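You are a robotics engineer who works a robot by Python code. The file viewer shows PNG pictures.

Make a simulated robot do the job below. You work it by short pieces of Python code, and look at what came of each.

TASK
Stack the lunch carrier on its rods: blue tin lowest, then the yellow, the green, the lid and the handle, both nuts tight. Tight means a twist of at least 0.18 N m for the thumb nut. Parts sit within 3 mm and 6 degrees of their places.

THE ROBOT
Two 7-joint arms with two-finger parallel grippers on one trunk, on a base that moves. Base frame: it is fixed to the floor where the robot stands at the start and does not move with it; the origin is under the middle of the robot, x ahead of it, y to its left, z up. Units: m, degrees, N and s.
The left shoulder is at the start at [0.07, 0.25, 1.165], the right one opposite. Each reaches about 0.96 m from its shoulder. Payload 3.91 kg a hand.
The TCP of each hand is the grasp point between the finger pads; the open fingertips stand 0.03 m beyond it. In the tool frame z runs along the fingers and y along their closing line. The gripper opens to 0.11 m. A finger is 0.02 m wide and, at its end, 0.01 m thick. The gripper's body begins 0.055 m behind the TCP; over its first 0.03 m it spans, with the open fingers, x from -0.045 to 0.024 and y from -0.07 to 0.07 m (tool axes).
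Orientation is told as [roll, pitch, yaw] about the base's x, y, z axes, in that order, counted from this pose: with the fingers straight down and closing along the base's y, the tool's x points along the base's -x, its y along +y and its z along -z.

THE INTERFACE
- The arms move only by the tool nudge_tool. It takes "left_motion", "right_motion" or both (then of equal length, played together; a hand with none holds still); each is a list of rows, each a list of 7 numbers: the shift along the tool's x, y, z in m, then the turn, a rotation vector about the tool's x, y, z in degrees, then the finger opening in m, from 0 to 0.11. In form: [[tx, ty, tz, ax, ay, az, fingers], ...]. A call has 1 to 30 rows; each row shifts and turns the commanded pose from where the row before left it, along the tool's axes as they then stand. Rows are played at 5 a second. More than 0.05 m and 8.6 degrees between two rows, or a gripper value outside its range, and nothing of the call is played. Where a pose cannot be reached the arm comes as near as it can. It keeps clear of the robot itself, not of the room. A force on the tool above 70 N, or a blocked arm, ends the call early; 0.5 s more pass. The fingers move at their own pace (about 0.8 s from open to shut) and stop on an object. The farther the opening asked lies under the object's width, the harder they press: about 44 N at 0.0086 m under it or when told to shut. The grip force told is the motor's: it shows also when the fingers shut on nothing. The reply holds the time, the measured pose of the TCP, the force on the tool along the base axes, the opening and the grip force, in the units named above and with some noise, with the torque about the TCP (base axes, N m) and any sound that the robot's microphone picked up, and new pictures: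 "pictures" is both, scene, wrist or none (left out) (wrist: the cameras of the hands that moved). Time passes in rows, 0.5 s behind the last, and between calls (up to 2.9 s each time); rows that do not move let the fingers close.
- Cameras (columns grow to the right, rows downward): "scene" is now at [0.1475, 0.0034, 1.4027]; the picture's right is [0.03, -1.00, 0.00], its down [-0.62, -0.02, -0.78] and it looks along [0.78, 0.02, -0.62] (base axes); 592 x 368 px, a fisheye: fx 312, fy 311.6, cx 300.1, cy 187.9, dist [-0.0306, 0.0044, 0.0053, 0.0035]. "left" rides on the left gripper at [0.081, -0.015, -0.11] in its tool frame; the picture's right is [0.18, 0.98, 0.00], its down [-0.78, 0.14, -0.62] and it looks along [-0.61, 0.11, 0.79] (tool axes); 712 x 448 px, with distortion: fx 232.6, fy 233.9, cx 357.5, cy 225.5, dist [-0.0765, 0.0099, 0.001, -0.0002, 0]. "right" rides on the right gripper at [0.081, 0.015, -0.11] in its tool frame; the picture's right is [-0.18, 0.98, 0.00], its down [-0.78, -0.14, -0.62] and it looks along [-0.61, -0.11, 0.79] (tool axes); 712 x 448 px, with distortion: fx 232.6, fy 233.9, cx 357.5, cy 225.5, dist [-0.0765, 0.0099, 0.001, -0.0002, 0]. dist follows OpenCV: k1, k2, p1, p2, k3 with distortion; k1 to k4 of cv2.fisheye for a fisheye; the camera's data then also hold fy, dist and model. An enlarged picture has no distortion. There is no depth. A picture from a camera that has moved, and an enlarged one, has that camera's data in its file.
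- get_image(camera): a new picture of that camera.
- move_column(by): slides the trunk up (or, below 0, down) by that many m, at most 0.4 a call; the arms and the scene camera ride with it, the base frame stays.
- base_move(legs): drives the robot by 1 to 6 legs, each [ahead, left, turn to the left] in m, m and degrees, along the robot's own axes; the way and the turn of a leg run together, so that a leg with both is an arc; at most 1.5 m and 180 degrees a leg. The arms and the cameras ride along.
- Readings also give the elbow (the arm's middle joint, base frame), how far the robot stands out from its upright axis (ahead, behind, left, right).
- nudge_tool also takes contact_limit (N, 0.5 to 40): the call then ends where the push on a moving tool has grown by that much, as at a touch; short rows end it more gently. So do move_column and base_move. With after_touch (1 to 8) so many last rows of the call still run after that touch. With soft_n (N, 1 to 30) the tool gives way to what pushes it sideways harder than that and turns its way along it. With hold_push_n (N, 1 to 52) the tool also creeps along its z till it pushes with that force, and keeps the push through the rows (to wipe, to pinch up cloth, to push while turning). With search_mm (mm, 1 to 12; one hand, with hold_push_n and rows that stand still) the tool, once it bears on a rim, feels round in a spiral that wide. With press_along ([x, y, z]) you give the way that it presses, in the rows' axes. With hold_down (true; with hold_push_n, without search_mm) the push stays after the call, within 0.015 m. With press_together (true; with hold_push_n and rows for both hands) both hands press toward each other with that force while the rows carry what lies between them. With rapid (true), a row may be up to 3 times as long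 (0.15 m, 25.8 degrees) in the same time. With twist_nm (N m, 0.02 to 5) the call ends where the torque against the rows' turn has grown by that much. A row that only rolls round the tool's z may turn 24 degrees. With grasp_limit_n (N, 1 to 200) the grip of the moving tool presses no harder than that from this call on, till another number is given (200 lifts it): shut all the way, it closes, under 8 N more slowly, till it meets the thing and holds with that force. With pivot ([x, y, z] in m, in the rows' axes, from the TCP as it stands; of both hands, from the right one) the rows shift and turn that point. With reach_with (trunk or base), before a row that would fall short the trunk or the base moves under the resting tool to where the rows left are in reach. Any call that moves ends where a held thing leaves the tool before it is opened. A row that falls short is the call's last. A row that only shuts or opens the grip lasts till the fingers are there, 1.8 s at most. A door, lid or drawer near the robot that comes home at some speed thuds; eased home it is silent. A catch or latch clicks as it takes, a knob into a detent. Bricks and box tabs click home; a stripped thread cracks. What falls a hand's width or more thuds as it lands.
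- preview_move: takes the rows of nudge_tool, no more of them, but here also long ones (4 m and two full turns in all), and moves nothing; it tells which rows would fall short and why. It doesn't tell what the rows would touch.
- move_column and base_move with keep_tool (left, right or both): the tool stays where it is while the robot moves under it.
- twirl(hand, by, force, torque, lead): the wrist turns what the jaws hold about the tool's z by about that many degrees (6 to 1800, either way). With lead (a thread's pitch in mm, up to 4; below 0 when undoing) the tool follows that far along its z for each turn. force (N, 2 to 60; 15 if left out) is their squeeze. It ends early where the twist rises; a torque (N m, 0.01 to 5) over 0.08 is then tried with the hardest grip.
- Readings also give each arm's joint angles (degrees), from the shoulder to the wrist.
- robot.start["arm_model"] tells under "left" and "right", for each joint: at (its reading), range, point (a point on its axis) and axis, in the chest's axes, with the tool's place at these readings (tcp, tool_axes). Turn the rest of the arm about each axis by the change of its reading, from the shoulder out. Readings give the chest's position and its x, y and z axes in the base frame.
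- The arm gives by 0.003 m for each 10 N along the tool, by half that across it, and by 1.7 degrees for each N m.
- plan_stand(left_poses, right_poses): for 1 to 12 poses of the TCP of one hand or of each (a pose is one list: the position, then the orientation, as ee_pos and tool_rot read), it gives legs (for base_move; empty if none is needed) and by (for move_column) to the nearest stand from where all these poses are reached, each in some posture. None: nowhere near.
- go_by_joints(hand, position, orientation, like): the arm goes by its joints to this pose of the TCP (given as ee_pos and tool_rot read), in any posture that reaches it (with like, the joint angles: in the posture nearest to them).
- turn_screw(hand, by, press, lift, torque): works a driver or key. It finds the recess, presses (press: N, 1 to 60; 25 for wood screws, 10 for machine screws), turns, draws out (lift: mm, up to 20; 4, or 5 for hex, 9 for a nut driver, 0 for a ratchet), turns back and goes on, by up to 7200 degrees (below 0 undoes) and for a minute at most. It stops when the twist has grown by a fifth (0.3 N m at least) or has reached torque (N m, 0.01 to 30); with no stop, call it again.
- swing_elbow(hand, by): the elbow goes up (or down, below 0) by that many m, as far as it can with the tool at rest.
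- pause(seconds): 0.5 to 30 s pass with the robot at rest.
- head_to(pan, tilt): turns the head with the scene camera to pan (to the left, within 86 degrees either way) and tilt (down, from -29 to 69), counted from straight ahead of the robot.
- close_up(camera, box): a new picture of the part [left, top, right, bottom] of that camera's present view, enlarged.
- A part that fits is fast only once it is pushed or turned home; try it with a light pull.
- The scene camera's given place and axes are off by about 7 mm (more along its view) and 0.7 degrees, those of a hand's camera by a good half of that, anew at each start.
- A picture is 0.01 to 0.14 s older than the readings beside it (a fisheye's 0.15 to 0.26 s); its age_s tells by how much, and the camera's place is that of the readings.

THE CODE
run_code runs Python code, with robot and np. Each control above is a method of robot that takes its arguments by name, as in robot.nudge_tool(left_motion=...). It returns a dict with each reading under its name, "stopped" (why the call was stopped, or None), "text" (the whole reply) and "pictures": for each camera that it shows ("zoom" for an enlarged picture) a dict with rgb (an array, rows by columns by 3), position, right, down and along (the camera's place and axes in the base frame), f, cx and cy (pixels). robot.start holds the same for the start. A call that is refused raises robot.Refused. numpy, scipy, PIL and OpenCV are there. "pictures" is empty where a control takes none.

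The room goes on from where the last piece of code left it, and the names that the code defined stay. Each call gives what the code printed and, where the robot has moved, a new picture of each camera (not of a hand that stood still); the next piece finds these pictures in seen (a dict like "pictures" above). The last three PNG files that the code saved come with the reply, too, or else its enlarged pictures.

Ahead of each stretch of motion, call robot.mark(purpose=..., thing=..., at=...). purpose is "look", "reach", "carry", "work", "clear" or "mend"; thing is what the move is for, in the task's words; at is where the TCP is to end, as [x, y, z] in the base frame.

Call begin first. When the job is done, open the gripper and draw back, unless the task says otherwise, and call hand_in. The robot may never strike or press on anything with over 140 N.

Request:
begin()

```text
The code runs in /workdir/runs/start0.
clock: 0.0
left_ee_pos: [0.458, 0.3167, 1.1192]
left_tool_rot: [0.0, 0.1, 0.1]
left_wrist_force: [-0.3, -0.2, 0.2]
left_wrist_torque: [0.01, 0.01, -0.01]
left_gripper_width: 0.1101
left_finger_force: 0.0
left_joint angles: [82.9, 62.1, -56.2, 120.7, 101.7, -115.2, 60.2]
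left_elbow: [0.2721, 0.5961, 1.1518]
right_ee_pos: [0.4822, -0.1386, 1.2098]
right_tool_rot: [-0.1, 0.1, 0.0]
right_wrist_force: [1.2, -0.3, 0.1]
right_wrist_torque: [0.03, -0.02, -0.01]
right_gripper_width: 0.1098
right_finger_force: 0.0
right_joint angles: [101.0, 34.8, -65.8, 108.6, -70.3, 115.2, -99.9]
right_elbow: [0.4, -0.4637, 1.2372]
trunk travel left (down, up): [-0.6, 0.34]
robot x, y, heading: [-0.0, -0.0, -0.2]
stands out: [0.527, 0.29, 0.679, 0.542]
chest position: [0.0038, 0.0005, 1.1645]
chest axes: [[1.0, 0.0, -0.0036], [0.0, 1.0, -0.0007], [0.0036, 0.0007, 1.0]]
head pan, tilt: [1.6, 38.4]
at 0 s; pictures: scene, right, left
```

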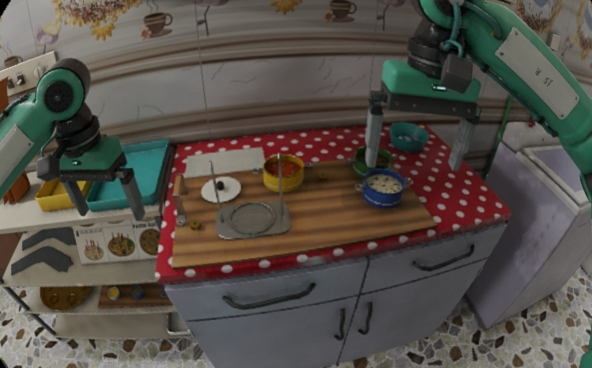

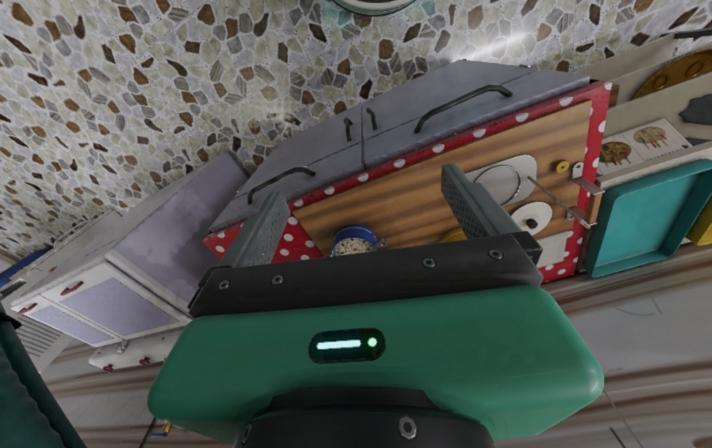

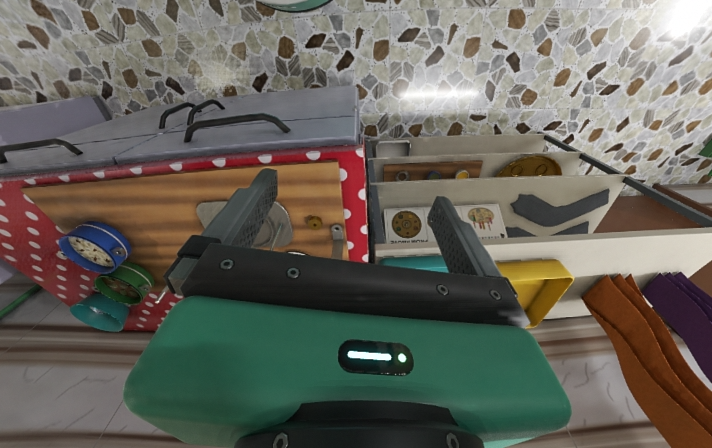

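```python
from PIL import Image
import cv2, json
print(robot.start.keys())
print(robot.start['arm_model'])
p=robot.start['pictures']['scene']
print({k:v for k,v in p.items() if k!='rgb'})
z1=robot.close_up(camera='scene',box=[160,140,320,260])
print(z1['text'])
print({k:(v if k!='rgb' else v.shape) for k,v in z1['pictures']['zoom'].items()})
z2=robot.close_up(camera='scene',box=[300,110,450,220])
```

```text
dict_keys(['stopped', 'text', 'clock', 'left_ee_pos', 'left_tool_rot', 'left_wrist_force', 'left_wrist_torque', 'left_gripper_width', 'left_finger_force', 'left_joint angles', 'left_elbow', 'right_ee_pos', 'right_tool_rot', 'right_wrist_force', 'right_wrist_torque', 'right_gripper_width', 'right_finger_force', 'right_joint angles', 'right_elbow', 'trunk travel left (down, up)', 'robot x, y, heading', 'stands out', 'chest position', 'chest axes', 'head pan, tilt', 'pictures', 'arm_model'])
{'left': {'at': [82.87, 62.1, -56.16, 120.72, 101.71, -115.17, 60.22], 'range': [[-66.0, 170.0], [-23.0, 147.0], [-147.0, 147.0], [2.0, 144.0], [-164.0, 164.0], [-115.0, 115.0], [-172.0, 172.0]], 'point': [[0.0658, 0.1736, 0.0007], [0.0658, 0.2492, 0.0007], [0.1216, 0.3553, -0.006], [0.2675, 0.595, -0.0123], [0.3366, 0.5131, 0.0421], [0.449, 0.3154, 0.1496], [0.4493, 0.3154, 0.0946]], 'axis': [[0.0, -1.0, -0.0007], [0.1206, -0.0007, 0.9927], [-0.4645, -0.8838, 0.0558], [0.3884, -0.26, -0.884], [-0.4469, 0.7859, -0.4275], [-0.8679, -0.4966, -0.0057], [-0.0061, -0.0007, 1.0]], 'slides': [False, False, False, False, False, False, False], 'tcp': [0.4502, 0.3155, -0.0404], 'tool_axes': [[-1.0, 0.0001, -0.0061], [0.0001, 1.0, 0.0007], [0.0061, 0.0007, -1.0]]}, 'right': {'at': [100.96, 34.85, -65.82, 108.55, -70.31, 115.16, -99.92], 'range': [[-66.0, 170.0], [-23.0, 147.0], [-147.0, 147.0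], [2.0, 144.0], [-164.0, 164.0], [-115.0, 115.0], [-172.0, 172.0]], 'point': [[0.0658, -0.1752, 0.0005], [0.0658, -0.2508, 0.0004], [0.1624, -0.3194, 0.0194], [0.3965, -0.4644, 0.0739], [0.4327, -0.365, 0.1306], [0.4713, -0.1407, 0.238], [0.4717, -0.1407, 0.183]], 'axis': [[0.0, -1.0, -0.0007], [0.1937, 0.0007, -0.9811], [0.8051, -0.5715, 0.1586], [-0.4063, -0.3367, 0.8494], [0.1535, 0.8913, 0.4267], [-0.985, 0.1725, -0.0061], [0.0063, 0.0006, -1.0]], 'slides': [False, False, False, False, False, False, False], 'tcp': [0.4725, -0.1406, 0.048], 'tool_axes': [[-1.0, 0.0002, -0.0063], [0.0002, 1.0, 0.0006], [0.0063, 0.0006, -1.0]]}}
{'position': array([0.1475, 0.0034, 1.4027]), 'right': array([ 2.730e-02, -9.996e-01,  6.000e-04]), 'down': array([-0.6239, -0.0175, -0.7813]), 'along': array([ 0.7811,  0.021 , -0.6241]), 'f': 312.0, 'cx': 300.1, 'cy': 187.9, 'fy': 311.6, 'dist': array([-0.0306,  0.0044,  0.0053,  0.0035]), 'model': 'fisheye', 'age_s': 0.169}
3.38 times; it has an f, cx and cy of its own
{'position': array([0.1475, 0.0034, 1.4027]), 'right': array([ 2.730e-02, -9.996e-01,  6.000e-04]), 'down': array([-0.6239, -0.0175, -0.7813]), 'along': array([ 0.7811,  0.021 , -0.6241]), 'f': 1055.0, 'cx': 523.0, 'cy': 249.4, 'age_s': 0.169, 'rgb': (592, 592, 3)}
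at 0 s; pictures: 002_zoom.png, 003_zoom.png
```

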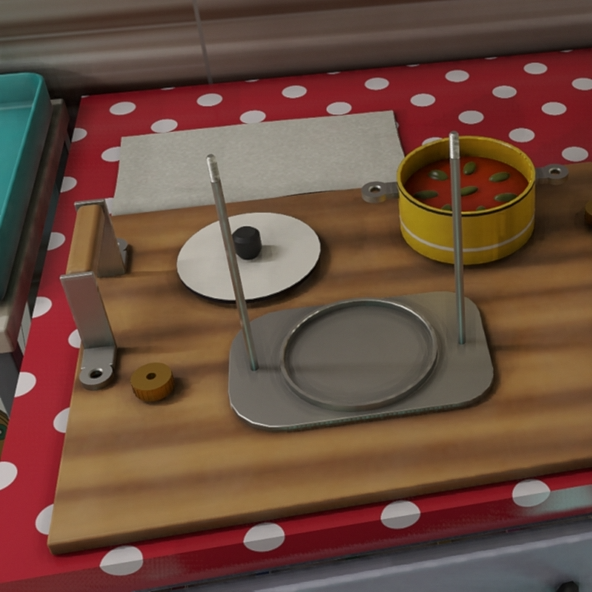

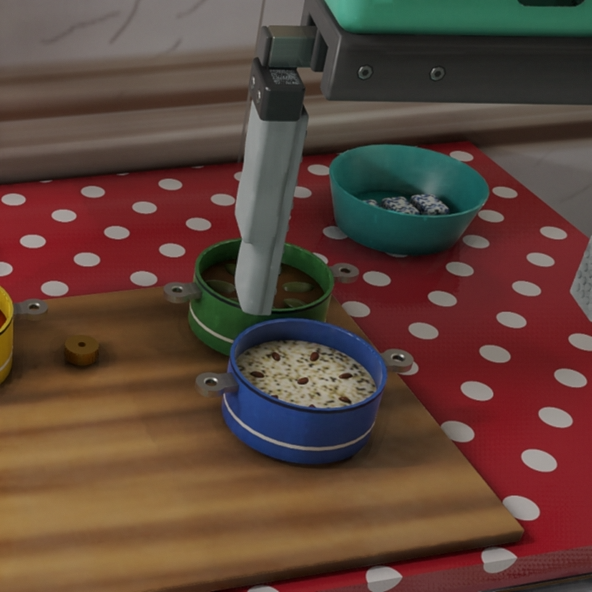

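```python
import os
Z={}
def zoom(name,cam,box,save=True,scale=None):
    r=robot.close_up(camera=cam,box=[int(b) for b in box])
    p=r['pictures']['zoom']; Z[name]=p
    print(name,r['text'].split(';')[0],p['rgb'].shape,p['f'],p['cx'],p['cy'])
    return p
zoom('s_base','scene',[200,150,300,250])
zoom('s_handle','scene',[160,160,250,250])
zoom('s_yel','scene',[245,135,340,205])
```

```text
s_base 5.61 times (592, 592, 3) 1750.4 592.6 223.1
s_handle 5.73 times (592, 592, 3) 1788.2 881.8 186.8
s_yel 6.11 times (592, 592, 3) 1906.5 343.9 408.2
at 0 s; pictures: 004_zoom.png, 005_zoom.png, 006_zoom.png
```

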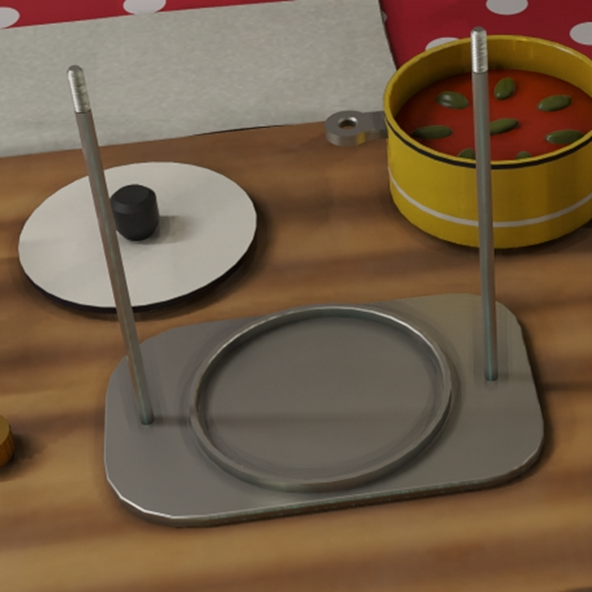

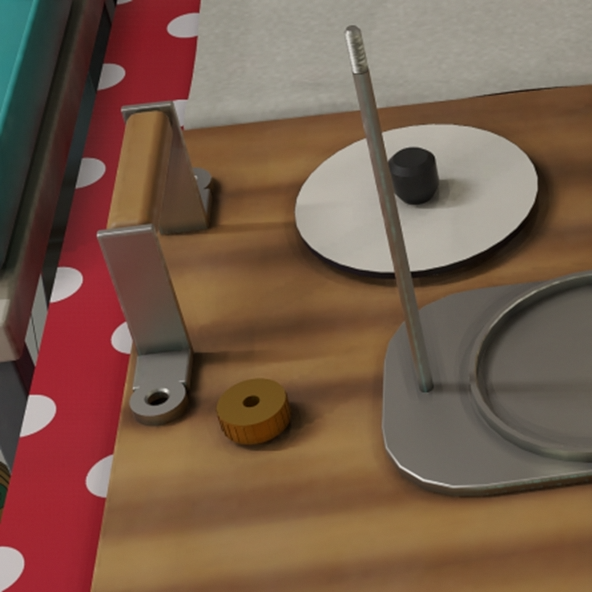

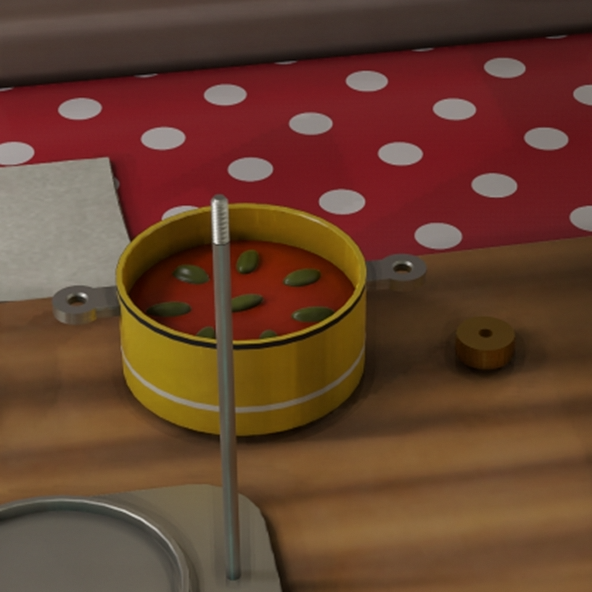

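```python
zoom('s_blue','scene',[335,130,425,220])
zoom('r_base','right',[470,120,620,270])
zoom('l_tins','left',[40,200,190,340])
```

```text
s_blue 5.96 times (592, 592, 3) 1858.4 -209.4 379.7
r_base 2.69 times (449, 712, 3) 625.5 -195.0 318.2
l_tins 2.80 times (449, 712, 3) 650.3 1112.7 83.1
at 0 s; pictures: 007_zoom.png, 008_zoom.png, 009_zoom.png
```

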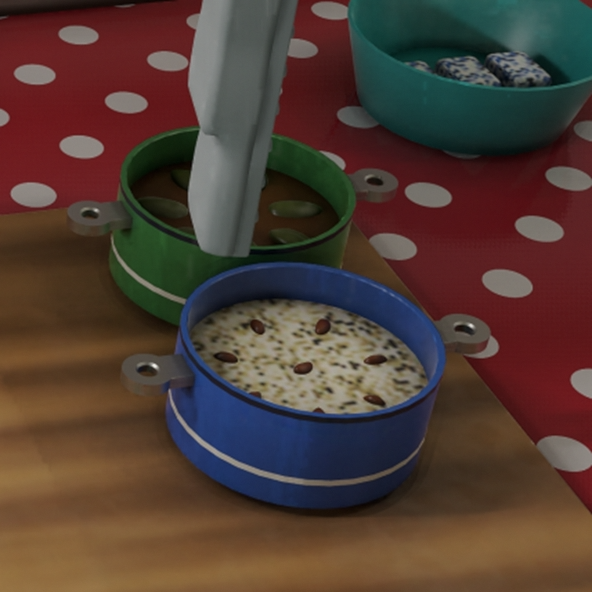

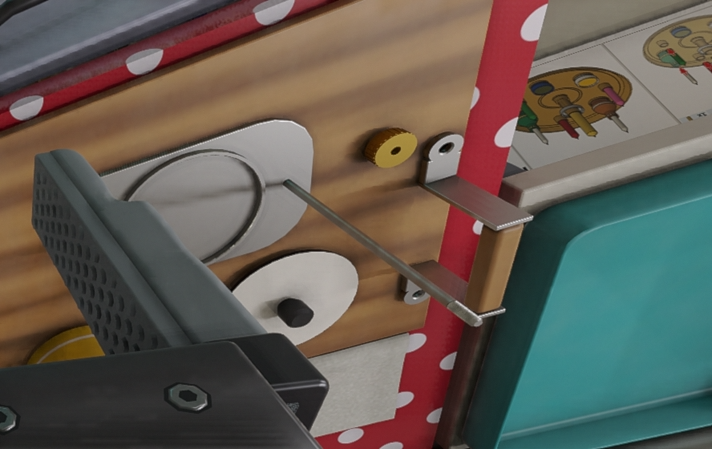

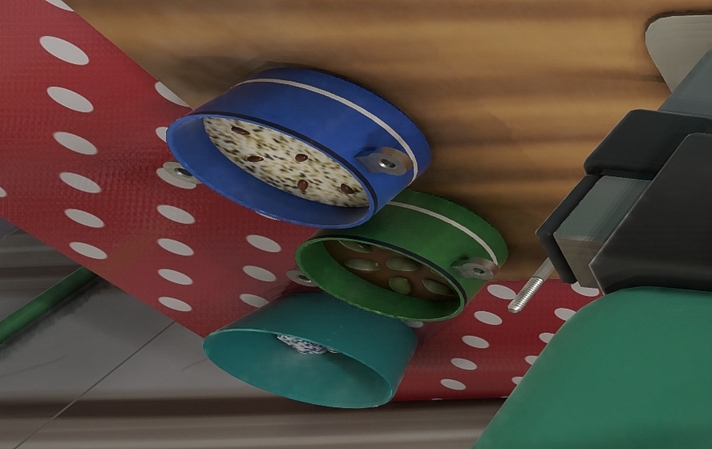

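```python
zoom('r_b2','right',[510,140,610,240])
zoom('l_h','left',[270,195,370,265])
zoom('r_blue','right',[320,215,400,265])
```

```text
r_b2 4.07 times (449, 712, 3) 946.8 -536.1 385.8
l_h 6.37 times (449, 712, 3) 1482.2 598.3 195.6
r_blue 8.86 times (449, 712, 3) 2061.1 333.6 95.9
at 0 s; pictures: 010_zoom.png, 011_zoom.png, 012_zoom.png
```

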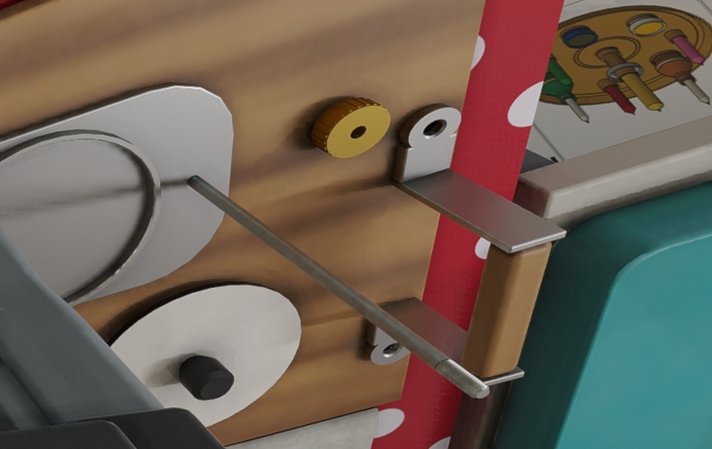

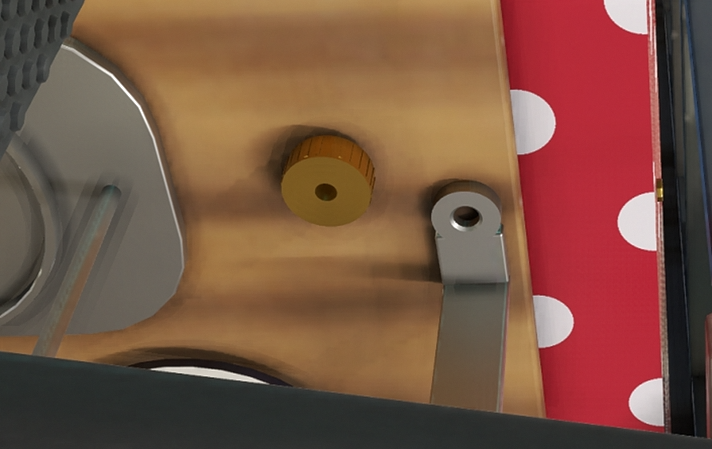

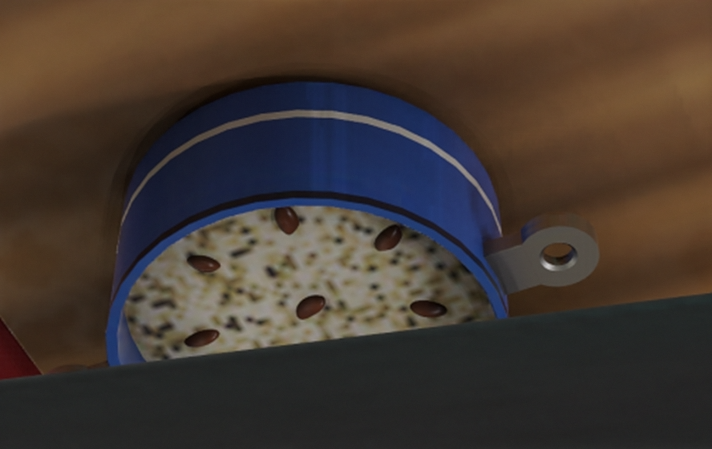

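```python
def ray(p,u,v):
    if isinstance(p,str): p=Z[p]
    x=(u-p['cx'])/p['f']; y=(v-p['cy'])/p.get('fy',p['f'])
    if 'dist' in p:
        K=np.array([[p['f'],0,p['cx']],[0,p['fy'],p['cy']],[0,0,1.]])
        if p.get('model')=='fisheye': x,y=cv2.fisheye.undistortPoints(np.array([[[u,v]]],float),K,np.array(p['dist']))[0,0]
        else: x,y=cv2.undistortPointsIter(np.array([[[u,v]]],float),K,np.array(p['dist']),None,None,(3,100,1e-9))[0,0]
    d=x*np.array(p['right'])+y*np.array(p['down'])+np.array(p['along'])
    return np.array(p['position']),d/np.linalg.norm(d)
def tri(obs):
    A=np.zeros((3,3));b=np.zeros(3);rs=[ray(*o) for o in obs]
    for o,d in rs:
        M=np.eye(3)-np.outer(d,d);A+=M;b+=M@o
    X=np.linalg.solve(A,b)
    return X,[round(1000*np.linalg.norm(np.cross(X-o,d)),1) for o,d in rs]
def onz(p,u,v,z):
    o,d=ray(p,u,v); return o+d*(z-o[2])/d[2]
def proj(p,X):
    if isinstance(p,str): p=Z[p]
    d=np.array(X)-p['position']; z=d@p['along']
    return np.array([p['cx']+p['f']*(d@p['right'])/z,p['cy']+p['f']*(d@p['down'])/z])
np.set_printoptions(precision=4,suppress=True,linewidth=160)
OBS={
'nut1':[('s_handle',250.5,401),('r_b2',358,132.5),('l_h',325.5,192)],
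'hh1':[('s_handle',157.5,398),('r_b2',434.5,127),('l_h',465.5,216.5)],
'rodLfoot':[('s_base',147,421),('r_b2',193,181),('l_h',112,190)],
'rodLtip':[('s_base',75,69),('r_b2',485,393)],
'rodRtip':[('s_base',478.5,30),('l_tins',512,310)],
'knob':[('s_handle',412,158),('r_b2',214,383)],
'blueL':[('s_blue',147,370),('r_blue',559,256),('l_tins',388,165)],
'blueR':[('s_blue',464,328),('l_tins',183,173)],
'greenL':[('s_blue',90,212),('l_tins',479,271)],
'bluebean':[('s_blue',303,368),('r_blue',311,306),('l_tins',301,158)],
'hcorner':[('s_handle',152,226),('r_b2',511,251)],
}
for k,o in OBS.items(): print(k,*tri(o))
```

```text
nut1 [0.6595 0.2722 0.8793] [np.float64(4.3), np.float64(2.6), np.float64(2.2)]
hh1 [0.6675 0.3149 0.8718] [np.float64(4.5), np.float64(2.7), np.float64(2.4)]
rodLfoot [0.6779 0.2064 0.8701] [np.float64(3.8), np.float64(2.8), np.float64(1.8)]
rodLtip [0.6822 0.2089 1.0445] [np.float64(0.4), np.float64(0.4)]
rodRtip [0.7107 0.0619 1.0459] [np.float64(0.3), np.float64(0.3)]
knob [0.8078 0.2425 0.8874] [np.float64(0.1), np.float64(0.1)]
blueL [ 0.7796 -0.132   0.9096] [np.float64(2.6), np.float64(0.7), np.float64(2.6)]
blueR [ 0.8145 -0.2771  0.9089] [np.float64(2.5), np.float64(2.5)]
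greenL [ 0.9003 -0.1202  0.9097] [np.float64(1.6), np.float64(1.6)]
bluebean [ 0.796  -0.2032  0.8991] [np.float64(2.6), np.float64(1.0), np.float64(2.6)]
hcorner [0.7099 0.3222 0.9269] [np.float64(1.0), np.float64(1.0)]
at 0 s; pictures: none, as the robot has not moved
```

```python
def fitcirc(P):
    P=np.array(P)[:,:2]; A=np.c_[2*P,np.ones(len(P))]; s=np.linalg.lstsq(A,(P**2).sum(1),rcond=None)[0]
    r=np.sqrt(s[2]+s[0]**2+s[1]**2); return s[:2],r,np.round(1000*(np.linalg.norm(P-s[:2],axis=1)-r),1)
for z in (0.909,0.915):
    a=onz('s_yel',76.5,299,z);b=onz('s_yel',402,267,z);print('yel ears',a,b,np.linalg.norm(a-b))
    print(fitcirc([onz('s_yel',*uv,z) for uv in [(116,277),(240,203),(366,272),(245,341),(150,225),(330,222),(150,322),(340,313)]]))
    a=onz('s_blue',147,370,z);b=onz('s_blue',464,328,z);print('blue ears',a,b,np.linalg.norm(a-b))
    print(fitcirc([onz('s_blue',*uv,z) for uv in [(180,325),(290,262),(445,360),(335,416),(215,378),(400,294)]]))
    a=onz('s_blue',90,212,z);b=onz('s_blue',374,181,z);print('green ears',a,b,np.linalg.norm(a-b))
print('lid',fitcirc([onz('s_base',*uv,0.875) for uv in [(19,247),(256,217),(160,162),(115,307),(60,188),(215,277)]]))
print('ring',fitcirc([onz('s_base',*uv,0.875) for uv in [(190,405),(452,390),(330,304),(310,489)]]))
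print('nut',fitcirc([onz('s_handle',*uv,0.879) for uv in [(216,404),(287,397),(255,378),(250,425)]]))
print('nut2',onz('s_yel',485,333,0.879))
print('rodR foot',onz('s_base',491,378,0.870),'rodLfoot',onz('s_base',147,421,0.870))
```

```text
yel ears [0.8402 0.1416 0.909 ] [ 0.8696 -0.0037  0.909 ] 0.14826105515757063
(array([0.8662, 0.0698]), np.float64(0.05650465134180474), array([ 0.3, -0.9,  0.7, -0.9,  0.8, -0.3, -0.1,  0.5]))
blue ears [ 0.7763 -0.1325  0.909 ] [ 0.8103 -0.276   0.909 ] 0.1474393952593415
(array([ 0.8032, -0.2074]), np.float64(0.05625440020184876), array([ 0.5, -0.4,  0.6, -0.6,  0.1, -0.1]))
green ears [ 0.8984 -0.1201  0.909 ] [ 0.9299 -0.2624  0.909 ] 0.14575394576758088
yel ears [0.8318 0.1399 0.915 ] [ 0.8608 -0.0036  0.915 ] 0.14645921936468953
(array([0.8575, 0.069 ]), np.float64(0.055817943000602346), array([ 0.3, -0.9,  0.7, -0.9,  0.8, -0.3, -0.1,  0.5]))
blue ears [ 0.7687 -0.1308  0.915 ] [ 0.8022 -0.2726  0.915 ] 0.1456475452055517
(array([ 0.7952, -0.2048]), np.float64(0.05557073319514326), array([ 0.4, -0.4,  0.6, -0.6,  0.1, -0.1]))
green ears [ 0.8892 -0.1186  0.915 ] [ 0.9204 -0.2592  0.915 ] 0.14398257919961352
lid (array([0.7963, 0.2394]), np.float64(0.055598517662540994), array([-0.3,  0.6, -0.7,  0.2,  0.6, -0.4]))
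ring (array([0.6887, 0.1346]), np.float64(0.05647483367385757), array([-0.5, -0.4,  0.4,  0.5]))
nut (array([0.6556, 0.2742]), np.float64(0.013853530348458322), array([ 0.2,  0.2, -0.2, -0.2]))
nut2 [ 0.8605 -0.0428  0.879 ]
rodR foot [0.704  0.0629 0.87  ] rodLfoot [0.6735 0.2078 0.87  ]
at 0 s; pictures: none, as the robot has not moved
```

```python
from scipy.spatial.transform import Rotation as Rot
from scipy.optimize import least_squares
for k,o in {'legA':[('l_h',441,283),('r_b2',397,182),('s_handle',192,350)],
 'legB':[('l_h',508,283),('r_b2',451,168),('s_handle',137,355)],
 'topA':[('r_b2',511,251),('s_handle',152,226)],
 'topB':[('r_b2',566,233),('s_handle',97,233)],
 'top2B':[('r_b2',524,372),('s_handle',121,107)],
 }.items(): print(k,*tri(o))
print('hh2',onz('r_b2',392,349,0.872))
S0=robot.start['pictures']['scene']; L0=robot.start['pictures']['left']; R0=robot.start['pictures']['right']
for uv in [(158,277),(330,256),(510,211)]: print('counter edge',onz(S0,*uv,0.853))
print('drawer handle',tri([(S0,227,301),(L0,287,129)]),tri([(S0,311,288),(L0,187,138)]))
for i in range(4):
    r=robot.get_image(camera='right'); p=r['pictures']['right']; print(p['position'],p['along'],p['right'], r.get('right_ee_pos'))
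print(r.keys())
```

```text
legA [0.6974 0.3106 0.8704] [np.float64(2.4), np.float64(2.7), np.float64(4.5)]
legB [0.692  0.3318 0.8725] [np.float64(2.5), np.float64(3.0), np.float64(4.7)]
topA [0.7099 0.3222 0.9269] [np.float64(1.0), np.float64(1.0)]
topB [0.704  0.3429 0.9272] [np.float64(0.7), np.float64(0.7)]
top2B [0.7903 0.3638 0.9278] [np.float64(0.3), np.float64(0.3)]
hh2 [0.814  0.3499 0.872 ]
counter edge [0.504  0.3337 0.853 ]
counter edge [ 0.5912 -0.0522  0.853 ]
counter edge [ 0.7398 -0.6252  0.853 ]
drawer handle (array([0.5255, 0.1883, 0.751 ]), [np.float64(5.1), np.float64(5.1)]) (array([ 0.5687, -0.0136,  0.7636]), [np.float64(6.1), np.float64(6.1)])
[ 0.4006 -0.1241  1.3195] [ 0.6051 -0.1097 -0.7886] [0.1788 0.9839 0.0004] None
[ 0.4006 -0.1241  1.3195] [ 0.6051 -0.1097 -0.7886] [0.1788 0.9839 0.0004] None
[ 0.4006 -0.1241  1.3195] [ 0.6051 -0.1097 -0.7886] [0.1788 0.9839 0.0004] None
[ 0.4006 -0.1241  1.3195] [ 0.6051 -0.1097 -0.7886] [0.1788 0.9839 0.0004] None
dict_keys(['stopped', 'text', 'taken', 'pictures'])
at 0 s; pictures: none, as the robot has not moved
```

```python
zoom('s_rg','scene',[360,0,500,180]); zoom('s_lg','scene',[20,50,160,230]); zoom('r_own','right',[290,0,460,100])
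for z in (0.05,0.2,0.3): print(z,onz(R0,372,15,z),onz(L0,282,11,z))
AM=robot.start['arm_model']
R_DOWN=np.diag([-1.,1,-1])
def Rrpy(rpy): return Rot.from_euler('xyz',rpy,degrees=True).as_matrix()@R_DOWN
def rpyR(R): return Rot.from_matrix(R@R_DOWN).as_euler('xyz',degrees=True)
def fk(h,q):
    m=AM[h]; R=np.eye(3); t=np.zeros(3); pts=[]
    for i in range(7):
        p=np.array(m['point'][i]); a=np.array(m['axis'][i]); a=a/np.linalg.norm(a)
        pts.append(R@p+t)
        Ri=Rot.from_rotvec(a*np.radians(q[i]-m['at'][i])).as_matrix()
        t=t+R@(p-Ri@p); R=R@Ri
    return R@np.array(m['tcp'])+t, R@np.array(m['tool_axes']).T, pts
def ik(h,p,R,q0,w=0.002):
    rg=np.array(AM[h]['range'])
    def f(q):
        pp,RR,_=fk(h,q)
        return np.r_[(pp-p)*100,Rot.from_matrix(RR@R.T).as_rotvec()*20,w*(q-q0)]
    s=least_squares(f,np.clip(q0,rg[:,0]+.1,rg[:,1]-.1),bounds=(rg[:,0],rg[:,1]))
    return s.x,np.linalg.norm(s.fun[:6])
for up in (0.0,0.1):
    print('trunk',up)
    for h,lst in (('right',[('blue',(0.635,-0.279,0.935),-90),('over',(0.613,0.075,1.09),-90),('low',(0.613,0.075,0.94),-90),('yel',(0.755,-0.026,0.935),-90),('green',(0.755,-0.29,0.935),-90),('nut2',(0.678,-0.135,0.9),-90),('rodR',(0.558,0,1.07),-90)]),
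                  ('left',[('lid',(0.69,0.153,0.9),90),('over',(0.558,0.075,1.1),90),('handle',(0.645,0.257,0.93),0),('hover',(0.558,0.075,1.13),90),('nut1',(0.554,0.216,0.9),90),('rodL',(0.558,0.15,1.07),90)])):
        q=np.array(AM[h]['at'])
        for n,p,yaw in lst:
            q,e=ik(h,np.array(p)-[0.004,0,1.1645+up],Rrpy([0,0,yaw]),q)
            print(h,n,np.round(q),round(e,3),'elbow',fk(h,q)[2][3]+[0,0,1.1645+up])
```

```text
s_rg 2.29 times (592, 592, 3) 713.5 -98.1 610.3
s_lg 1.96 times (592, 592, 3) 612.9 891.4 455.2
r_own 3.80 times (449, 712, 3) 882.9 281.6 934.4
0.05 [ 0.2809 -0.0395  0.05  ] [ 0.2917 -0.0139  0.05  ]
0.2 [ 0.2951 -0.0495  0.2   ] [0.3027 0.0262 0.2   ]
0.3 [ 0.3045 -0.0561  0.3   ] [0.31  0.053 0.3  ]
trunk 0.0
right blue [ 78.  46. -78.  91. -98.  93. -46.] 0.001 elbow [ 0.3533 -0.5237  1.1078]
right over [ 93.   3. -76.  73. -91. 104. -20.] 0.001 elbow [ 0.4655 -0.2547  1.1903]
right low [ 82.   5. -83.  75. -99.  94. -20.] 0.0 elbow [ 0.4623 -0.2647  1.1104]
right yel [ 84.   4. -83.  47. -99.  91. -48.] 0.001 elbow [ 0.4641 -0.2606  1.1243]
right green [ 83.  32. -82.  60. -98.  91. -62.] 0.0 elbow [ 0.414  -0.4441  1.1232]
right nut2 [  79.   26.  -83.   78. -100.   90.  -39.] 0.001 elbow [ 0.4264 -0.4107  1.0958]
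right rodR [ 91.  17. -78.  94. -88. 103. -13.] 0.0 elbow [ 0.4542 -0.3475  1.1785]
left lid [ 70.  25. -69.  76.  70. -97. 136.] 0.001 elbow [0.4166 0.4041 1.0494]
left over [  84.   23.  -63.   99.   88. -115.  163.] 0.001 elbow [0.4391 0.391  1.1344]
left handle [ 74.  42. -74.  89.  79. -95.  45.] 0.002 elbow [0.3658 0.5033 1.0888]
left hover [  94.   26.  -73.   97.   97. -109.  163.] 0.002 elbow [0.4334 0.4043 1.2002]
left nut1 [ 76.  47. -83. 107.  80. -90. 150.] 0.001 elbow [0.3471 0.5259 1.0964]
left rodL [  90.   37.  -76.  104.   94. -103.  157.] 0.0 elbow [0.3972 0.4741 1.1726]
trunk 0.1
right blue [  70.   44.  -80.   88. -104.   85.  -47.] 0.001 elbow [ 0.3486 -0.5158  1.1639]
right over [ 84.   4. -79.  76. -99.  99. -20.] 0.001 elbow [ 0.4642 -0.2618  1.2256]
right low [  73.    4.  -86.   72. -107.   88.  -23.] 0.0 elbow [ 0.4496 -0.2589  1.1509]
right yel [  76.    2.  -83.   41. -104.   84.  -51.] 0.001 elbow [ 0.4549 -0.2442  1.1706]
right green [  74.   30.  -81.   55. -102.   83.  -64.] 0.0 elbow [ 0.4115 -0.4307  1.1728]
right nut2 [  70.   24.  -84.   73. -107.   83.  -41.] 0.001 elbow [ 0.4174 -0.3974  1.1414]
right rodR [ 81.  17. -80.  95. -98.  98. -13.] 0.001 elbow [ 0.4492 -0.3517  1.2083]
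left lid [ 63.  24. -70.  71.  65. -89. 133.] 0.001 elbow [0.4033 0.3922 1.1038]
left over [  73.   25.  -65.  101.   78. -110.  161.] 0.001 elbow [0.4239 0.3996 1.1675]
left handle [ 67.  41. -77.  85.  73. -87.  43.] 0.002 elbow [0.3586 0.4955 1.1467]
left hover [  80.   26.  -70.  101.   84. -107.  163.] 0.002 elbow [0.43   0.4068 1.2112]
left nut1 [ 62.  44. -79. 102.  69. -85. 147.] 0.001 elbow [0.333  0.514  1.1277]
left rodL [  76.   37.  -73.  106.   82. -101.  156.] 0.0 elbow [0.3887 0.4746 1.1922]
at 0 s; pictures: 017_zoom.png, 018_zoom.png, 019_zoom.png
```

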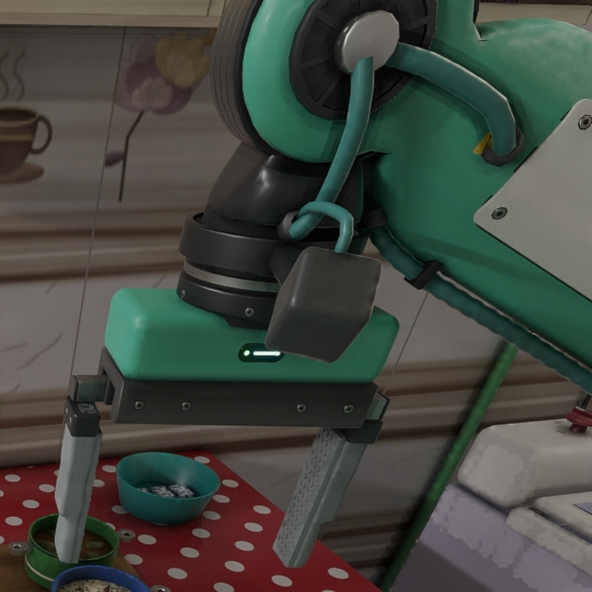

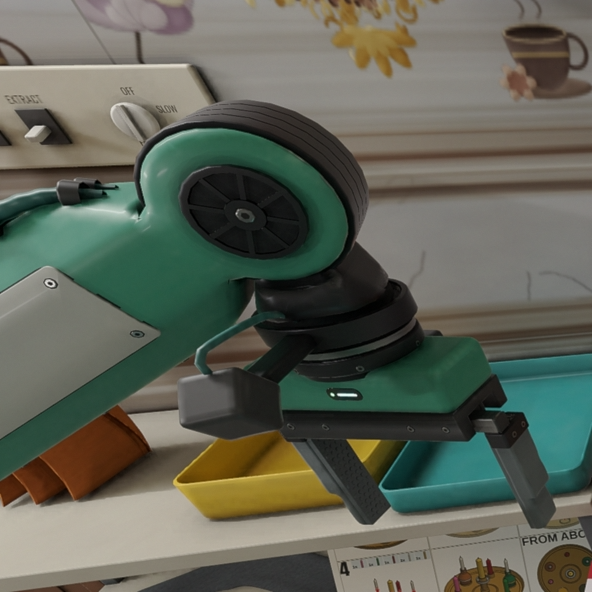

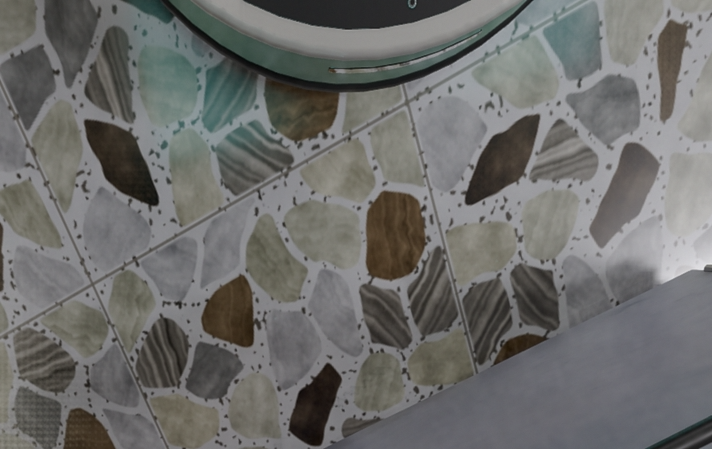

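```python
def pose(r,h): return np.array(r[h+'_ee_pos'],float),Rrpy(r[h+'_tool_rot'])
def intool(p,u,v,P,R,axis,val):
    o,d=ray(p,u,v); o=R.T@(o-P); d=R.T@d
    return o+d*(val-o[axis])/d[axis]
P,R=pose(robot.start,'right')
for uv in [(148,400),(603,385),(190,318),(540,288),(208,268),(527,236)]: print(uv,intool(R0,*uv,P,R,0,0.024))
for uv in [(107,345),(398,325),(112,421),(374,425),(125,316),(265,345),(380,265),(330,362),(300,250)]: print('scene',uv,intool('s_rg',*uv,P,R,0,0.024),intool('s_rg',*uv,P,R,0,0.09))
print('finger',[intool('s_rg',*uv,P,R,0,0.01) for uv in [(57,560),(79,562),(55,515),(63,430),(101,432),(287,566),(305,566),(325,520)]])
u0=0.12
for up in (0.05,0.1):
    print('trunk',up)
    for h,lst in (('right',[('blue',(0.675-u0,-0.279,0.935),-90),('over',(0.653-u0,0.075,1.09),-90),('low',(0.653-u0,0.075,0.94),-90),('yel',(0.796-u0,-0.026,0.935),-90),('green',(0.793-u0,-0.29,0.935),-90),('nut2',(0.828-u0,-0.135,0.9),-90),('rodR',(0.708-u0,0,1.07),-90)]),
                  ('left',[('lid',(0.838-u0,0.153,0.9),-45),('over',(0.708-u0,0.075,1.1),-45),('handle',(0.795-u0,0.257,0.93),0),('hover',(0.708-u0,0.075,1.13),-90),('nut1',(0.704-u0,0.216,0.9),-90),('rodL',(0.708-u0,0.15,1.07),-90)])):
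        q=np.array(AM[h]['at'])
        for n,p,yaw in lst:
            q,e=ik(h,np.array(p)-[0.004,0,1.1645+up],Rrpy([0,0,yaw]),q)
            print(h,n,np.round(q),round(e,3),'elbow',fk(h,q)[2][3]+[0,0,1.1645+up])
```

```text
(148, 400) [ 0.024  -0.0511 -0.0943]
(603, 385) [ 0.024   0.0533 -0.0968]
(190, 318) [ 0.024  -0.0523 -0.0707]
(540, 288) [ 0.024   0.0539 -0.0732]
(208, 268) [ 0.024  -0.0578 -0.048 ]
(527, 236) [ 0.024   0.0613 -0.0533]
scene (107, 345) [ 0.024   0.0627 -0.0914] [ 0.09    0.0795 -0.1129]
scene (398, 325) [ 0.024  -0.0557 -0.1006] [ 0.09   -0.0139 -0.1201]
scene (112, 421) [ 0.024   0.0544 -0.0573] [ 0.09    0.0729 -0.086 ]
scene (374, 425) [ 0.024  -0.0637 -0.0567] [ 0.09   -0.0201 -0.0855]
scene (125, 316) [ 0.024   0.0574 -0.1034] [ 0.09    0.0753 -0.1223]
scene (265, 345) [ 0.024  -0.0038 -0.092 ] [ 0.09    0.0271 -0.1133]
scene (380, 265) [ 0.024  -0.039  -0.1235] [ 0.09   -0.0007 -0.1381]
scene (330, 362) [ 0.024  -0.0336 -0.085 ] [ 0.09    0.0036 -0.1078]
scene (300, 250) [ 0.024  -0.0059 -0.1287] [ 0.09    0.0254 -0.1423]
finger [array([0.01  , 0.0658, 0.0292]), array([0.01  , 0.0537, 0.0304]), array([0.01  , 0.0707, 0.0009]), array([ 0.01  ,  0.0731, -0.0464]), array([ 0.01  ,  0.0547, -0.0456]), array([ 0.01  , -0.0592,  0.031 ]), array([ 0.01  , -0.0689,  0.0308]), array([ 0.01  , -0.069 ,  0.0017])]
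trunk 0.05
right blue [  71.   53.  -79.  106. -102.   89.  -38.] 0.001 elbow [ 0.3085 -0.5591  1.1346]
right over [ 87.   7. -77.  91. -93. 103.  -7.] 0.001 elbow [ 0.4648 -0.281   1.1996]
right low [  76.    8.  -86.   90. -104.   92.   -9.] 0.0 elbow [ 0.4535 -0.2877  1.1218]
right yel [  78.   13.  -84.   70. -102.   89.  -33.] 0.001 elbow [ 0.4517 -0.3238  1.1364]
right green [ 77.  42. -83.  81. -99.  87. -51.] 0.0 elbow [ 0.3679 -0.5049  1.1473]
right nut2 [  76.   22.  -85.   68. -102.   85.  -44.] 0.0 elbow [ 0.4324 -0.3846  1.1249]
right rodR [ 87.  16. -80.  89. -93.  99. -17.] 0.0 elbow [ 0.4554 -0.3424  1.2005]
left lid [ 73.  23. -80.  66.  75. -87.  -3.] 0.002 elbow [0.4276 0.3872 1.1128]
left over [  86.   25.  -74.   95.   88. -105.   24.] 0.001 elbow [0.4357 0.4017 1.1968]
left handle [ 73.  39. -77.  81.  77. -90.  41.] 0.0 elbow [0.3778 0.4837 1.1253]
left hover [  89.   25.  -73.   94.   90. -107.  -21.] 0.001 elbow [0.4375 0.3984 1.2134]
left nut1 [ 70.  43. -82.  99.  75. -87. -35.] 0.001 elbow [0.3543 0.5088 1.1162]
left rodL [  84.   35.  -76.   99.   87. -101.  -27.] 0.0 elbow [0.4022 0.4649 1.1881]
trunk 0.1
right blue [  66.   52.  -80.  104. -106.   85.  -39.] 0.001 elbow [ 0.306  -0.5545  1.1627]
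right over [ 82.   7. -78.  91. -98. 101.  -8.] 0.001 elbow [ 0.4615 -0.283   1.2122]
right low [  71.    8.  -87.   88. -109.   90.  -10.] 0.0 elbow [ 0.444  -0.2856  1.1378]
right yel [  74.   12.  -84.   68. -105.   86.  -35.] 0.001 elbow [ 0.4455 -0.3176  1.1565]
right green [  72.   41.  -82.   79. -102.   83.  -52.] 0.0 elbow [ 0.3663 -0.4986  1.1717]
right nut2 [  71.   21.  -84.   65. -105.   82.  -46.] 0.0 elbow [ 0.4277 -0.3753  1.1471]
right rodR [ 82.  16. -80.  89. -98.  97. -18.] 0.001 elbow [ 0.4522 -0.3435  1.2154]
left lid [ 70.  22. -81.  63.  73. -83.  -4.] 0.002 elbow [0.4242 0.3783 1.1414]
left over [  82.   26.  -76.   96.   84. -101.   23.] 0.001 elbow [0.4318 0.4058 1.221 ]
left handle [ 69.  38. -78.  78.  74. -86.  40.] 0.0 elbow [0.3752 0.4778 1.1537]
left hover [  85.   26.  -76.   95.   87. -103.  -21.] 0.001 elbow [0.4341 0.4046 1.2406]
left nut1 [ 67.  42. -85.  96.  72. -82. -35.] 0.0 elbow [0.3532 0.5031 1.1494]
left rodL [ 81.  36. -79. 100.  84. -97. -27.] 0.0 elbow [0.3981 0.4679 1.2184]
at 0 s; pictures: none, as the robot has not moved
```

```python
zoom('s_top1','scene',[0,0,300,130]); zoom('s_top2','scene',[290,0,592,130]); zoom('r_far','right',[0,200,260,448])
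```

```text
s_top1 0.88 times (592, 592, 3) 276.1 591.9 591.9
s_top2 0.87 times (592, 592, 3) 271.3 10.0 581.6
r_far 1.56 times (449, 712, 3) 363.7 660.0 47.6
at 0 s; pictures: 020_zoom.png, 021_zoom.png, 022_zoom.png
```

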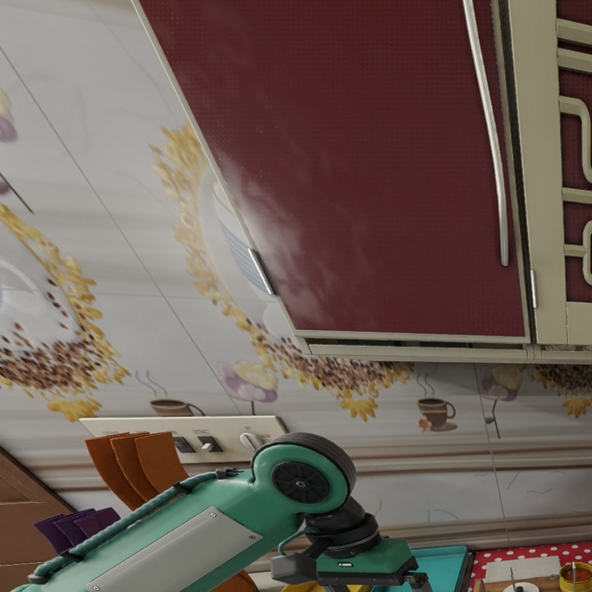

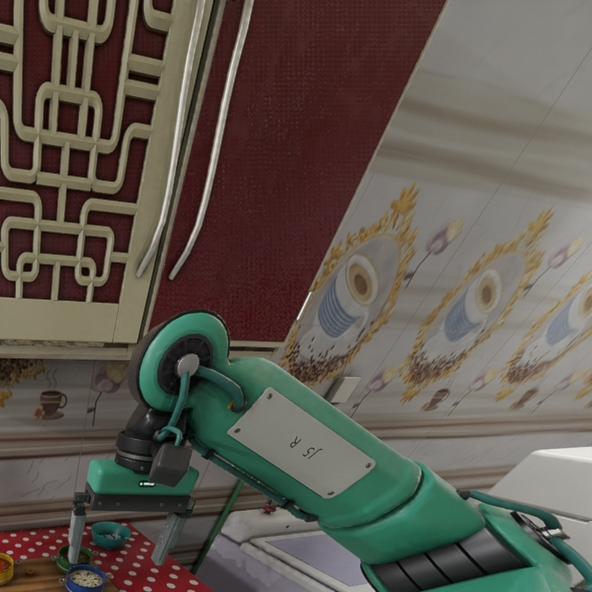

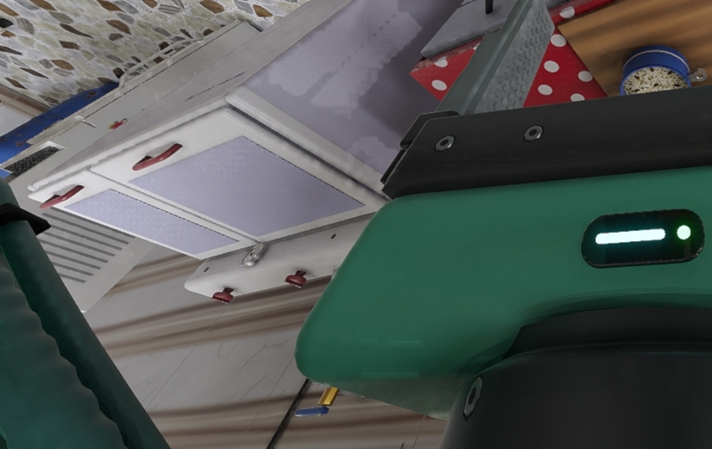

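```python
robot.mark(purpose='reach',thing='blue tin',at=[0.745,-0.217,0.935])
r=robot.base_move(legs=[[0.130,-0.085,13.0]])
print(r['text'])
r=robot.move_column(by=0.08,keep_tool='both')
print(r['text']); last=r
```

```text
clock: 2.0
left_ee_pos: [0.5132, 0.3413, 1.1212]
left_tool_rot: [-0.1, 0.2, 13.0]
left_wrist_force: [0.3, -0.7, 0.1]
left_wrist_torque: [-0.02, -0.03, -0.01]
left_gripper_width: 0.1101
left_finger_force: 0.0
left_joint angles: [82.9, 62.0, -56.2, 120.7, 101.8, -115.2, 60.3]
left_elbow: [0.2698, 0.5724, 1.1519]
right_ee_pos: [0.6384, -0.0967, 1.2092]
right_tool_rot: [0.0, 0.1, 13.0]
right_wrist_force: [0.4, -0.4, -0.1]
right_wrist_torque: [0.07, -0.02, -0.01]
right_gripper_width: 0.1098
right_finger_force: 0.1
right_joint angles: [101.0, 34.8, -65.8, 108.5, -70.3, 115.2, -99.9]
right_elbow: [0.6343, -0.4278, 1.2399]
trunk travel left (down, up): [-0.6, 0.34]
robot x, y, heading: [0.1387, -0.0681, 13.1]
stands out: [0.527, 0.29, 0.679, 0.542]
chest position: [0.1426, -0.0671, 1.1649]
chest axes: [[0.9742, 0.2258, -0.0032], [-0.2258, 0.9742, -0.0007], [0.003, 0.0015, 1.0]]
head pan, tilt: [1.6, 38.4]
clock: 4.0
left_ee_pos: [0.5138, 0.3433, 1.1184]
left_tool_rot: [-0.1, 0.2, 13.1]
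left_wrist_force: [0.4, 0.1, 0.3]
left_wrist_torque: [-0.01, 0.01, 0.0]
left_gripper_width: 0.1101
left_finger_force: 0.0
left_joint angles: [73.8, 65.1, -59.7, 124.4, 93.2, -106.6, 57.9]
left_elbow: [0.2448, 0.5773, 1.2035]
right_ee_pos: [0.6397, -0.0965, 1.2075]
right_tool_rot: [0.0, 0.1, 13.0]
right_wrist_force: [-0.8, 0.4, 0.3]
right_wrist_torque: [-0.02, 0.01, 0.0]
right_gripper_width: 0.1098
right_finger_force: 0.0
right_joint angles: [93.6, 37.5, -69.3, 114.8, -77.4, 109.4, -100.0]
right_elbow: [0.6364, -0.4464, 1.2745]
trunk travel left (down, up): [-0.68, 0.26]
robot x, y, heading: [0.1386, -0.0681, 13.1]
stands out: [0.527, 0.29, 0.687, 0.557]
chest position: [0.143, -0.0683, 1.2467]
chest axes: [[0.9742, 0.2258, -0.0036], [-0.2258, 0.9742, -0.0007], [0.0034, 0.0014, 1.0]]
head pan, tilt: [1.6, 38.4]
at 4 s; pictures: scene, right, left
```

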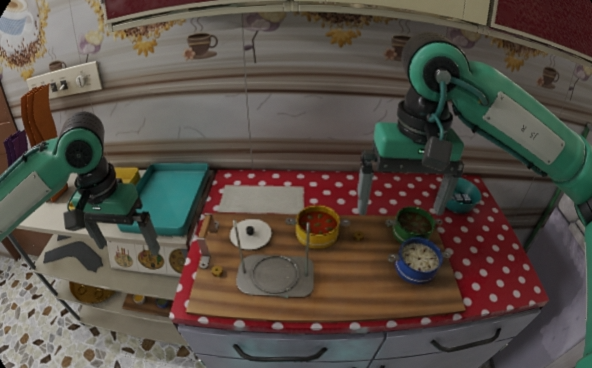

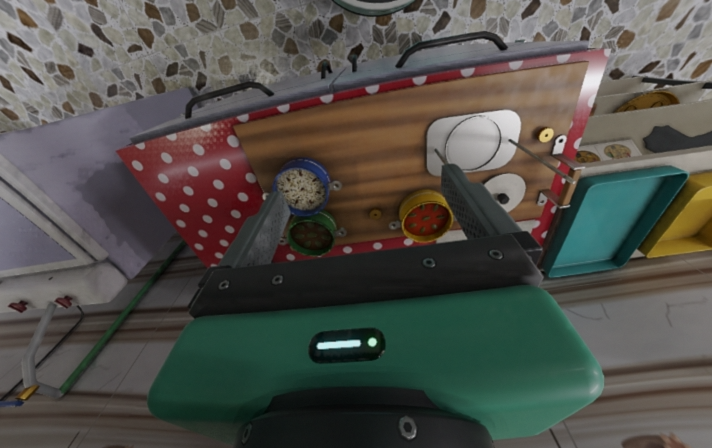

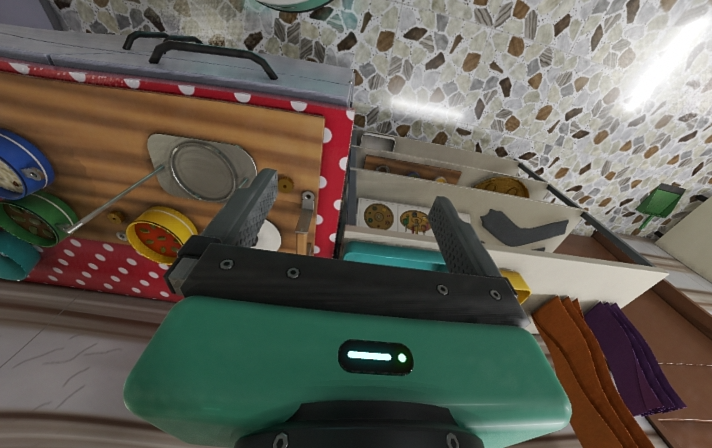

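```python
CAM={k:('scene' if k[0]=='s' else 'right' if k[0]=='r' else 'left') for k in Z}
SHOT={k:0 for k in Z}
shot=1
def zoom(name,cam,box):
    r=robot.close_up(camera=cam,box=[int(round(b)) for b in box])
    p=r['pictures']['zoom']; Z[name]=p; CAM[name]=cam; SHOT[name]=shot
    print(name,r['text'].split(';')[0],p['rgb'].shape,p['f'],p['cx'],p['cy'],p['position'])
    return p
zoom('s1_base','scene',[228,210,322,304]); zoom('s1_h','scene',[185,205,275,295]); zoom('s1_bg','scene',[375,197,465,287])
```

```text
s1_base 5.75 times (592, 592, 3) 1793.0 452.4 -127.5 [ 0.2819 -0.0324  1.4838]
s1_h 5.81 times (592, 592, 3) 1812.7 738.4 -97.7 [ 0.2819 -0.0324  1.4838]
s1_bg 5.12 times (592, 592, 3) 1596.5 -391.8 -24.1 [ 0.2819 -0.0324  1.4838]
at 4 s; pictures: 026_zoom.png, 027_zoom.png, 028_zoom.png
```

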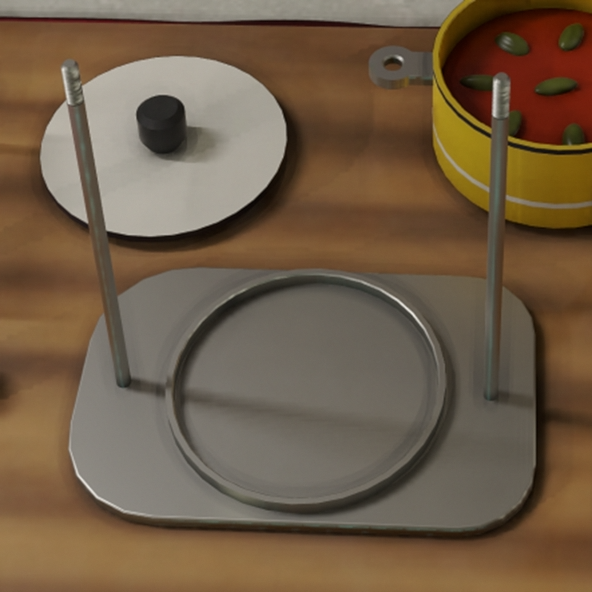

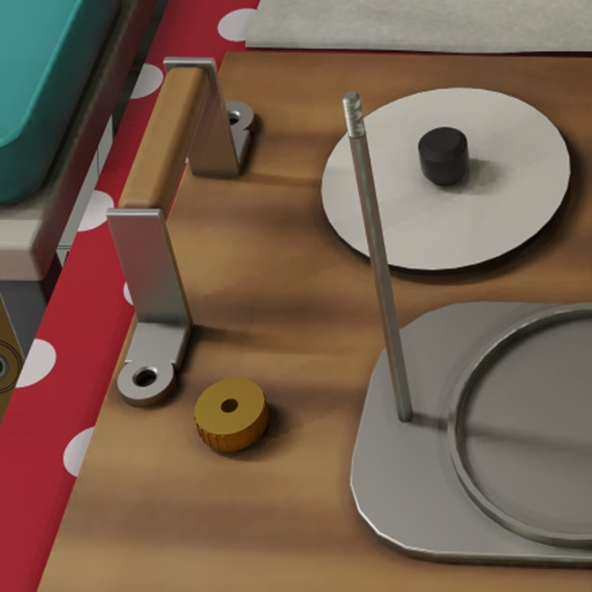

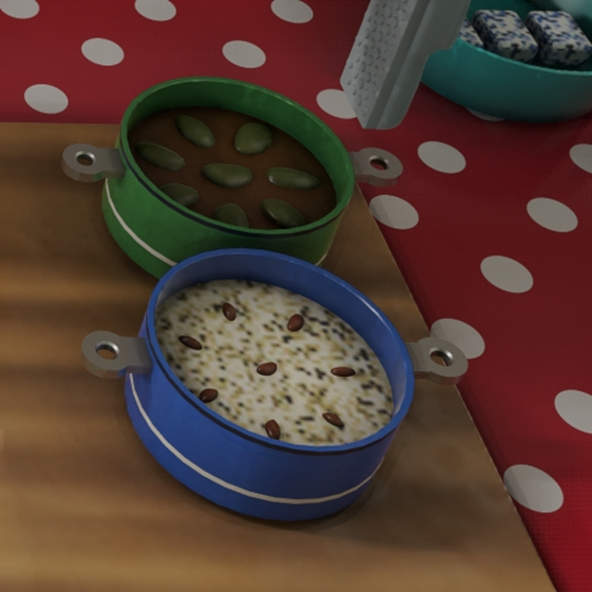

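```python
zoom('s1_y','scene',[280,185,370,275]); zoom('r1_bg','right',[250,150,370,260]); zoom('r1_base','right',[420,100,590,215])
```

```text
s1_y 6.26 times (592, 592, 3) 1954.3 131.2 18.1 [ 0.2819 -0.0324  1.4838]
r1_bg 4.01 times (449, 712, 3) 932.3 551.5 309.0 [ 0.5569 -0.0987  1.3191]
r1_base 3.50 times (449, 712, 3) 814.8 -205.7 485.9 [ 0.5569 -0.0987  1.3191]
at 4 s; pictures: 029_zoom.png, 030_zoom.png, 031_zoom.png
```

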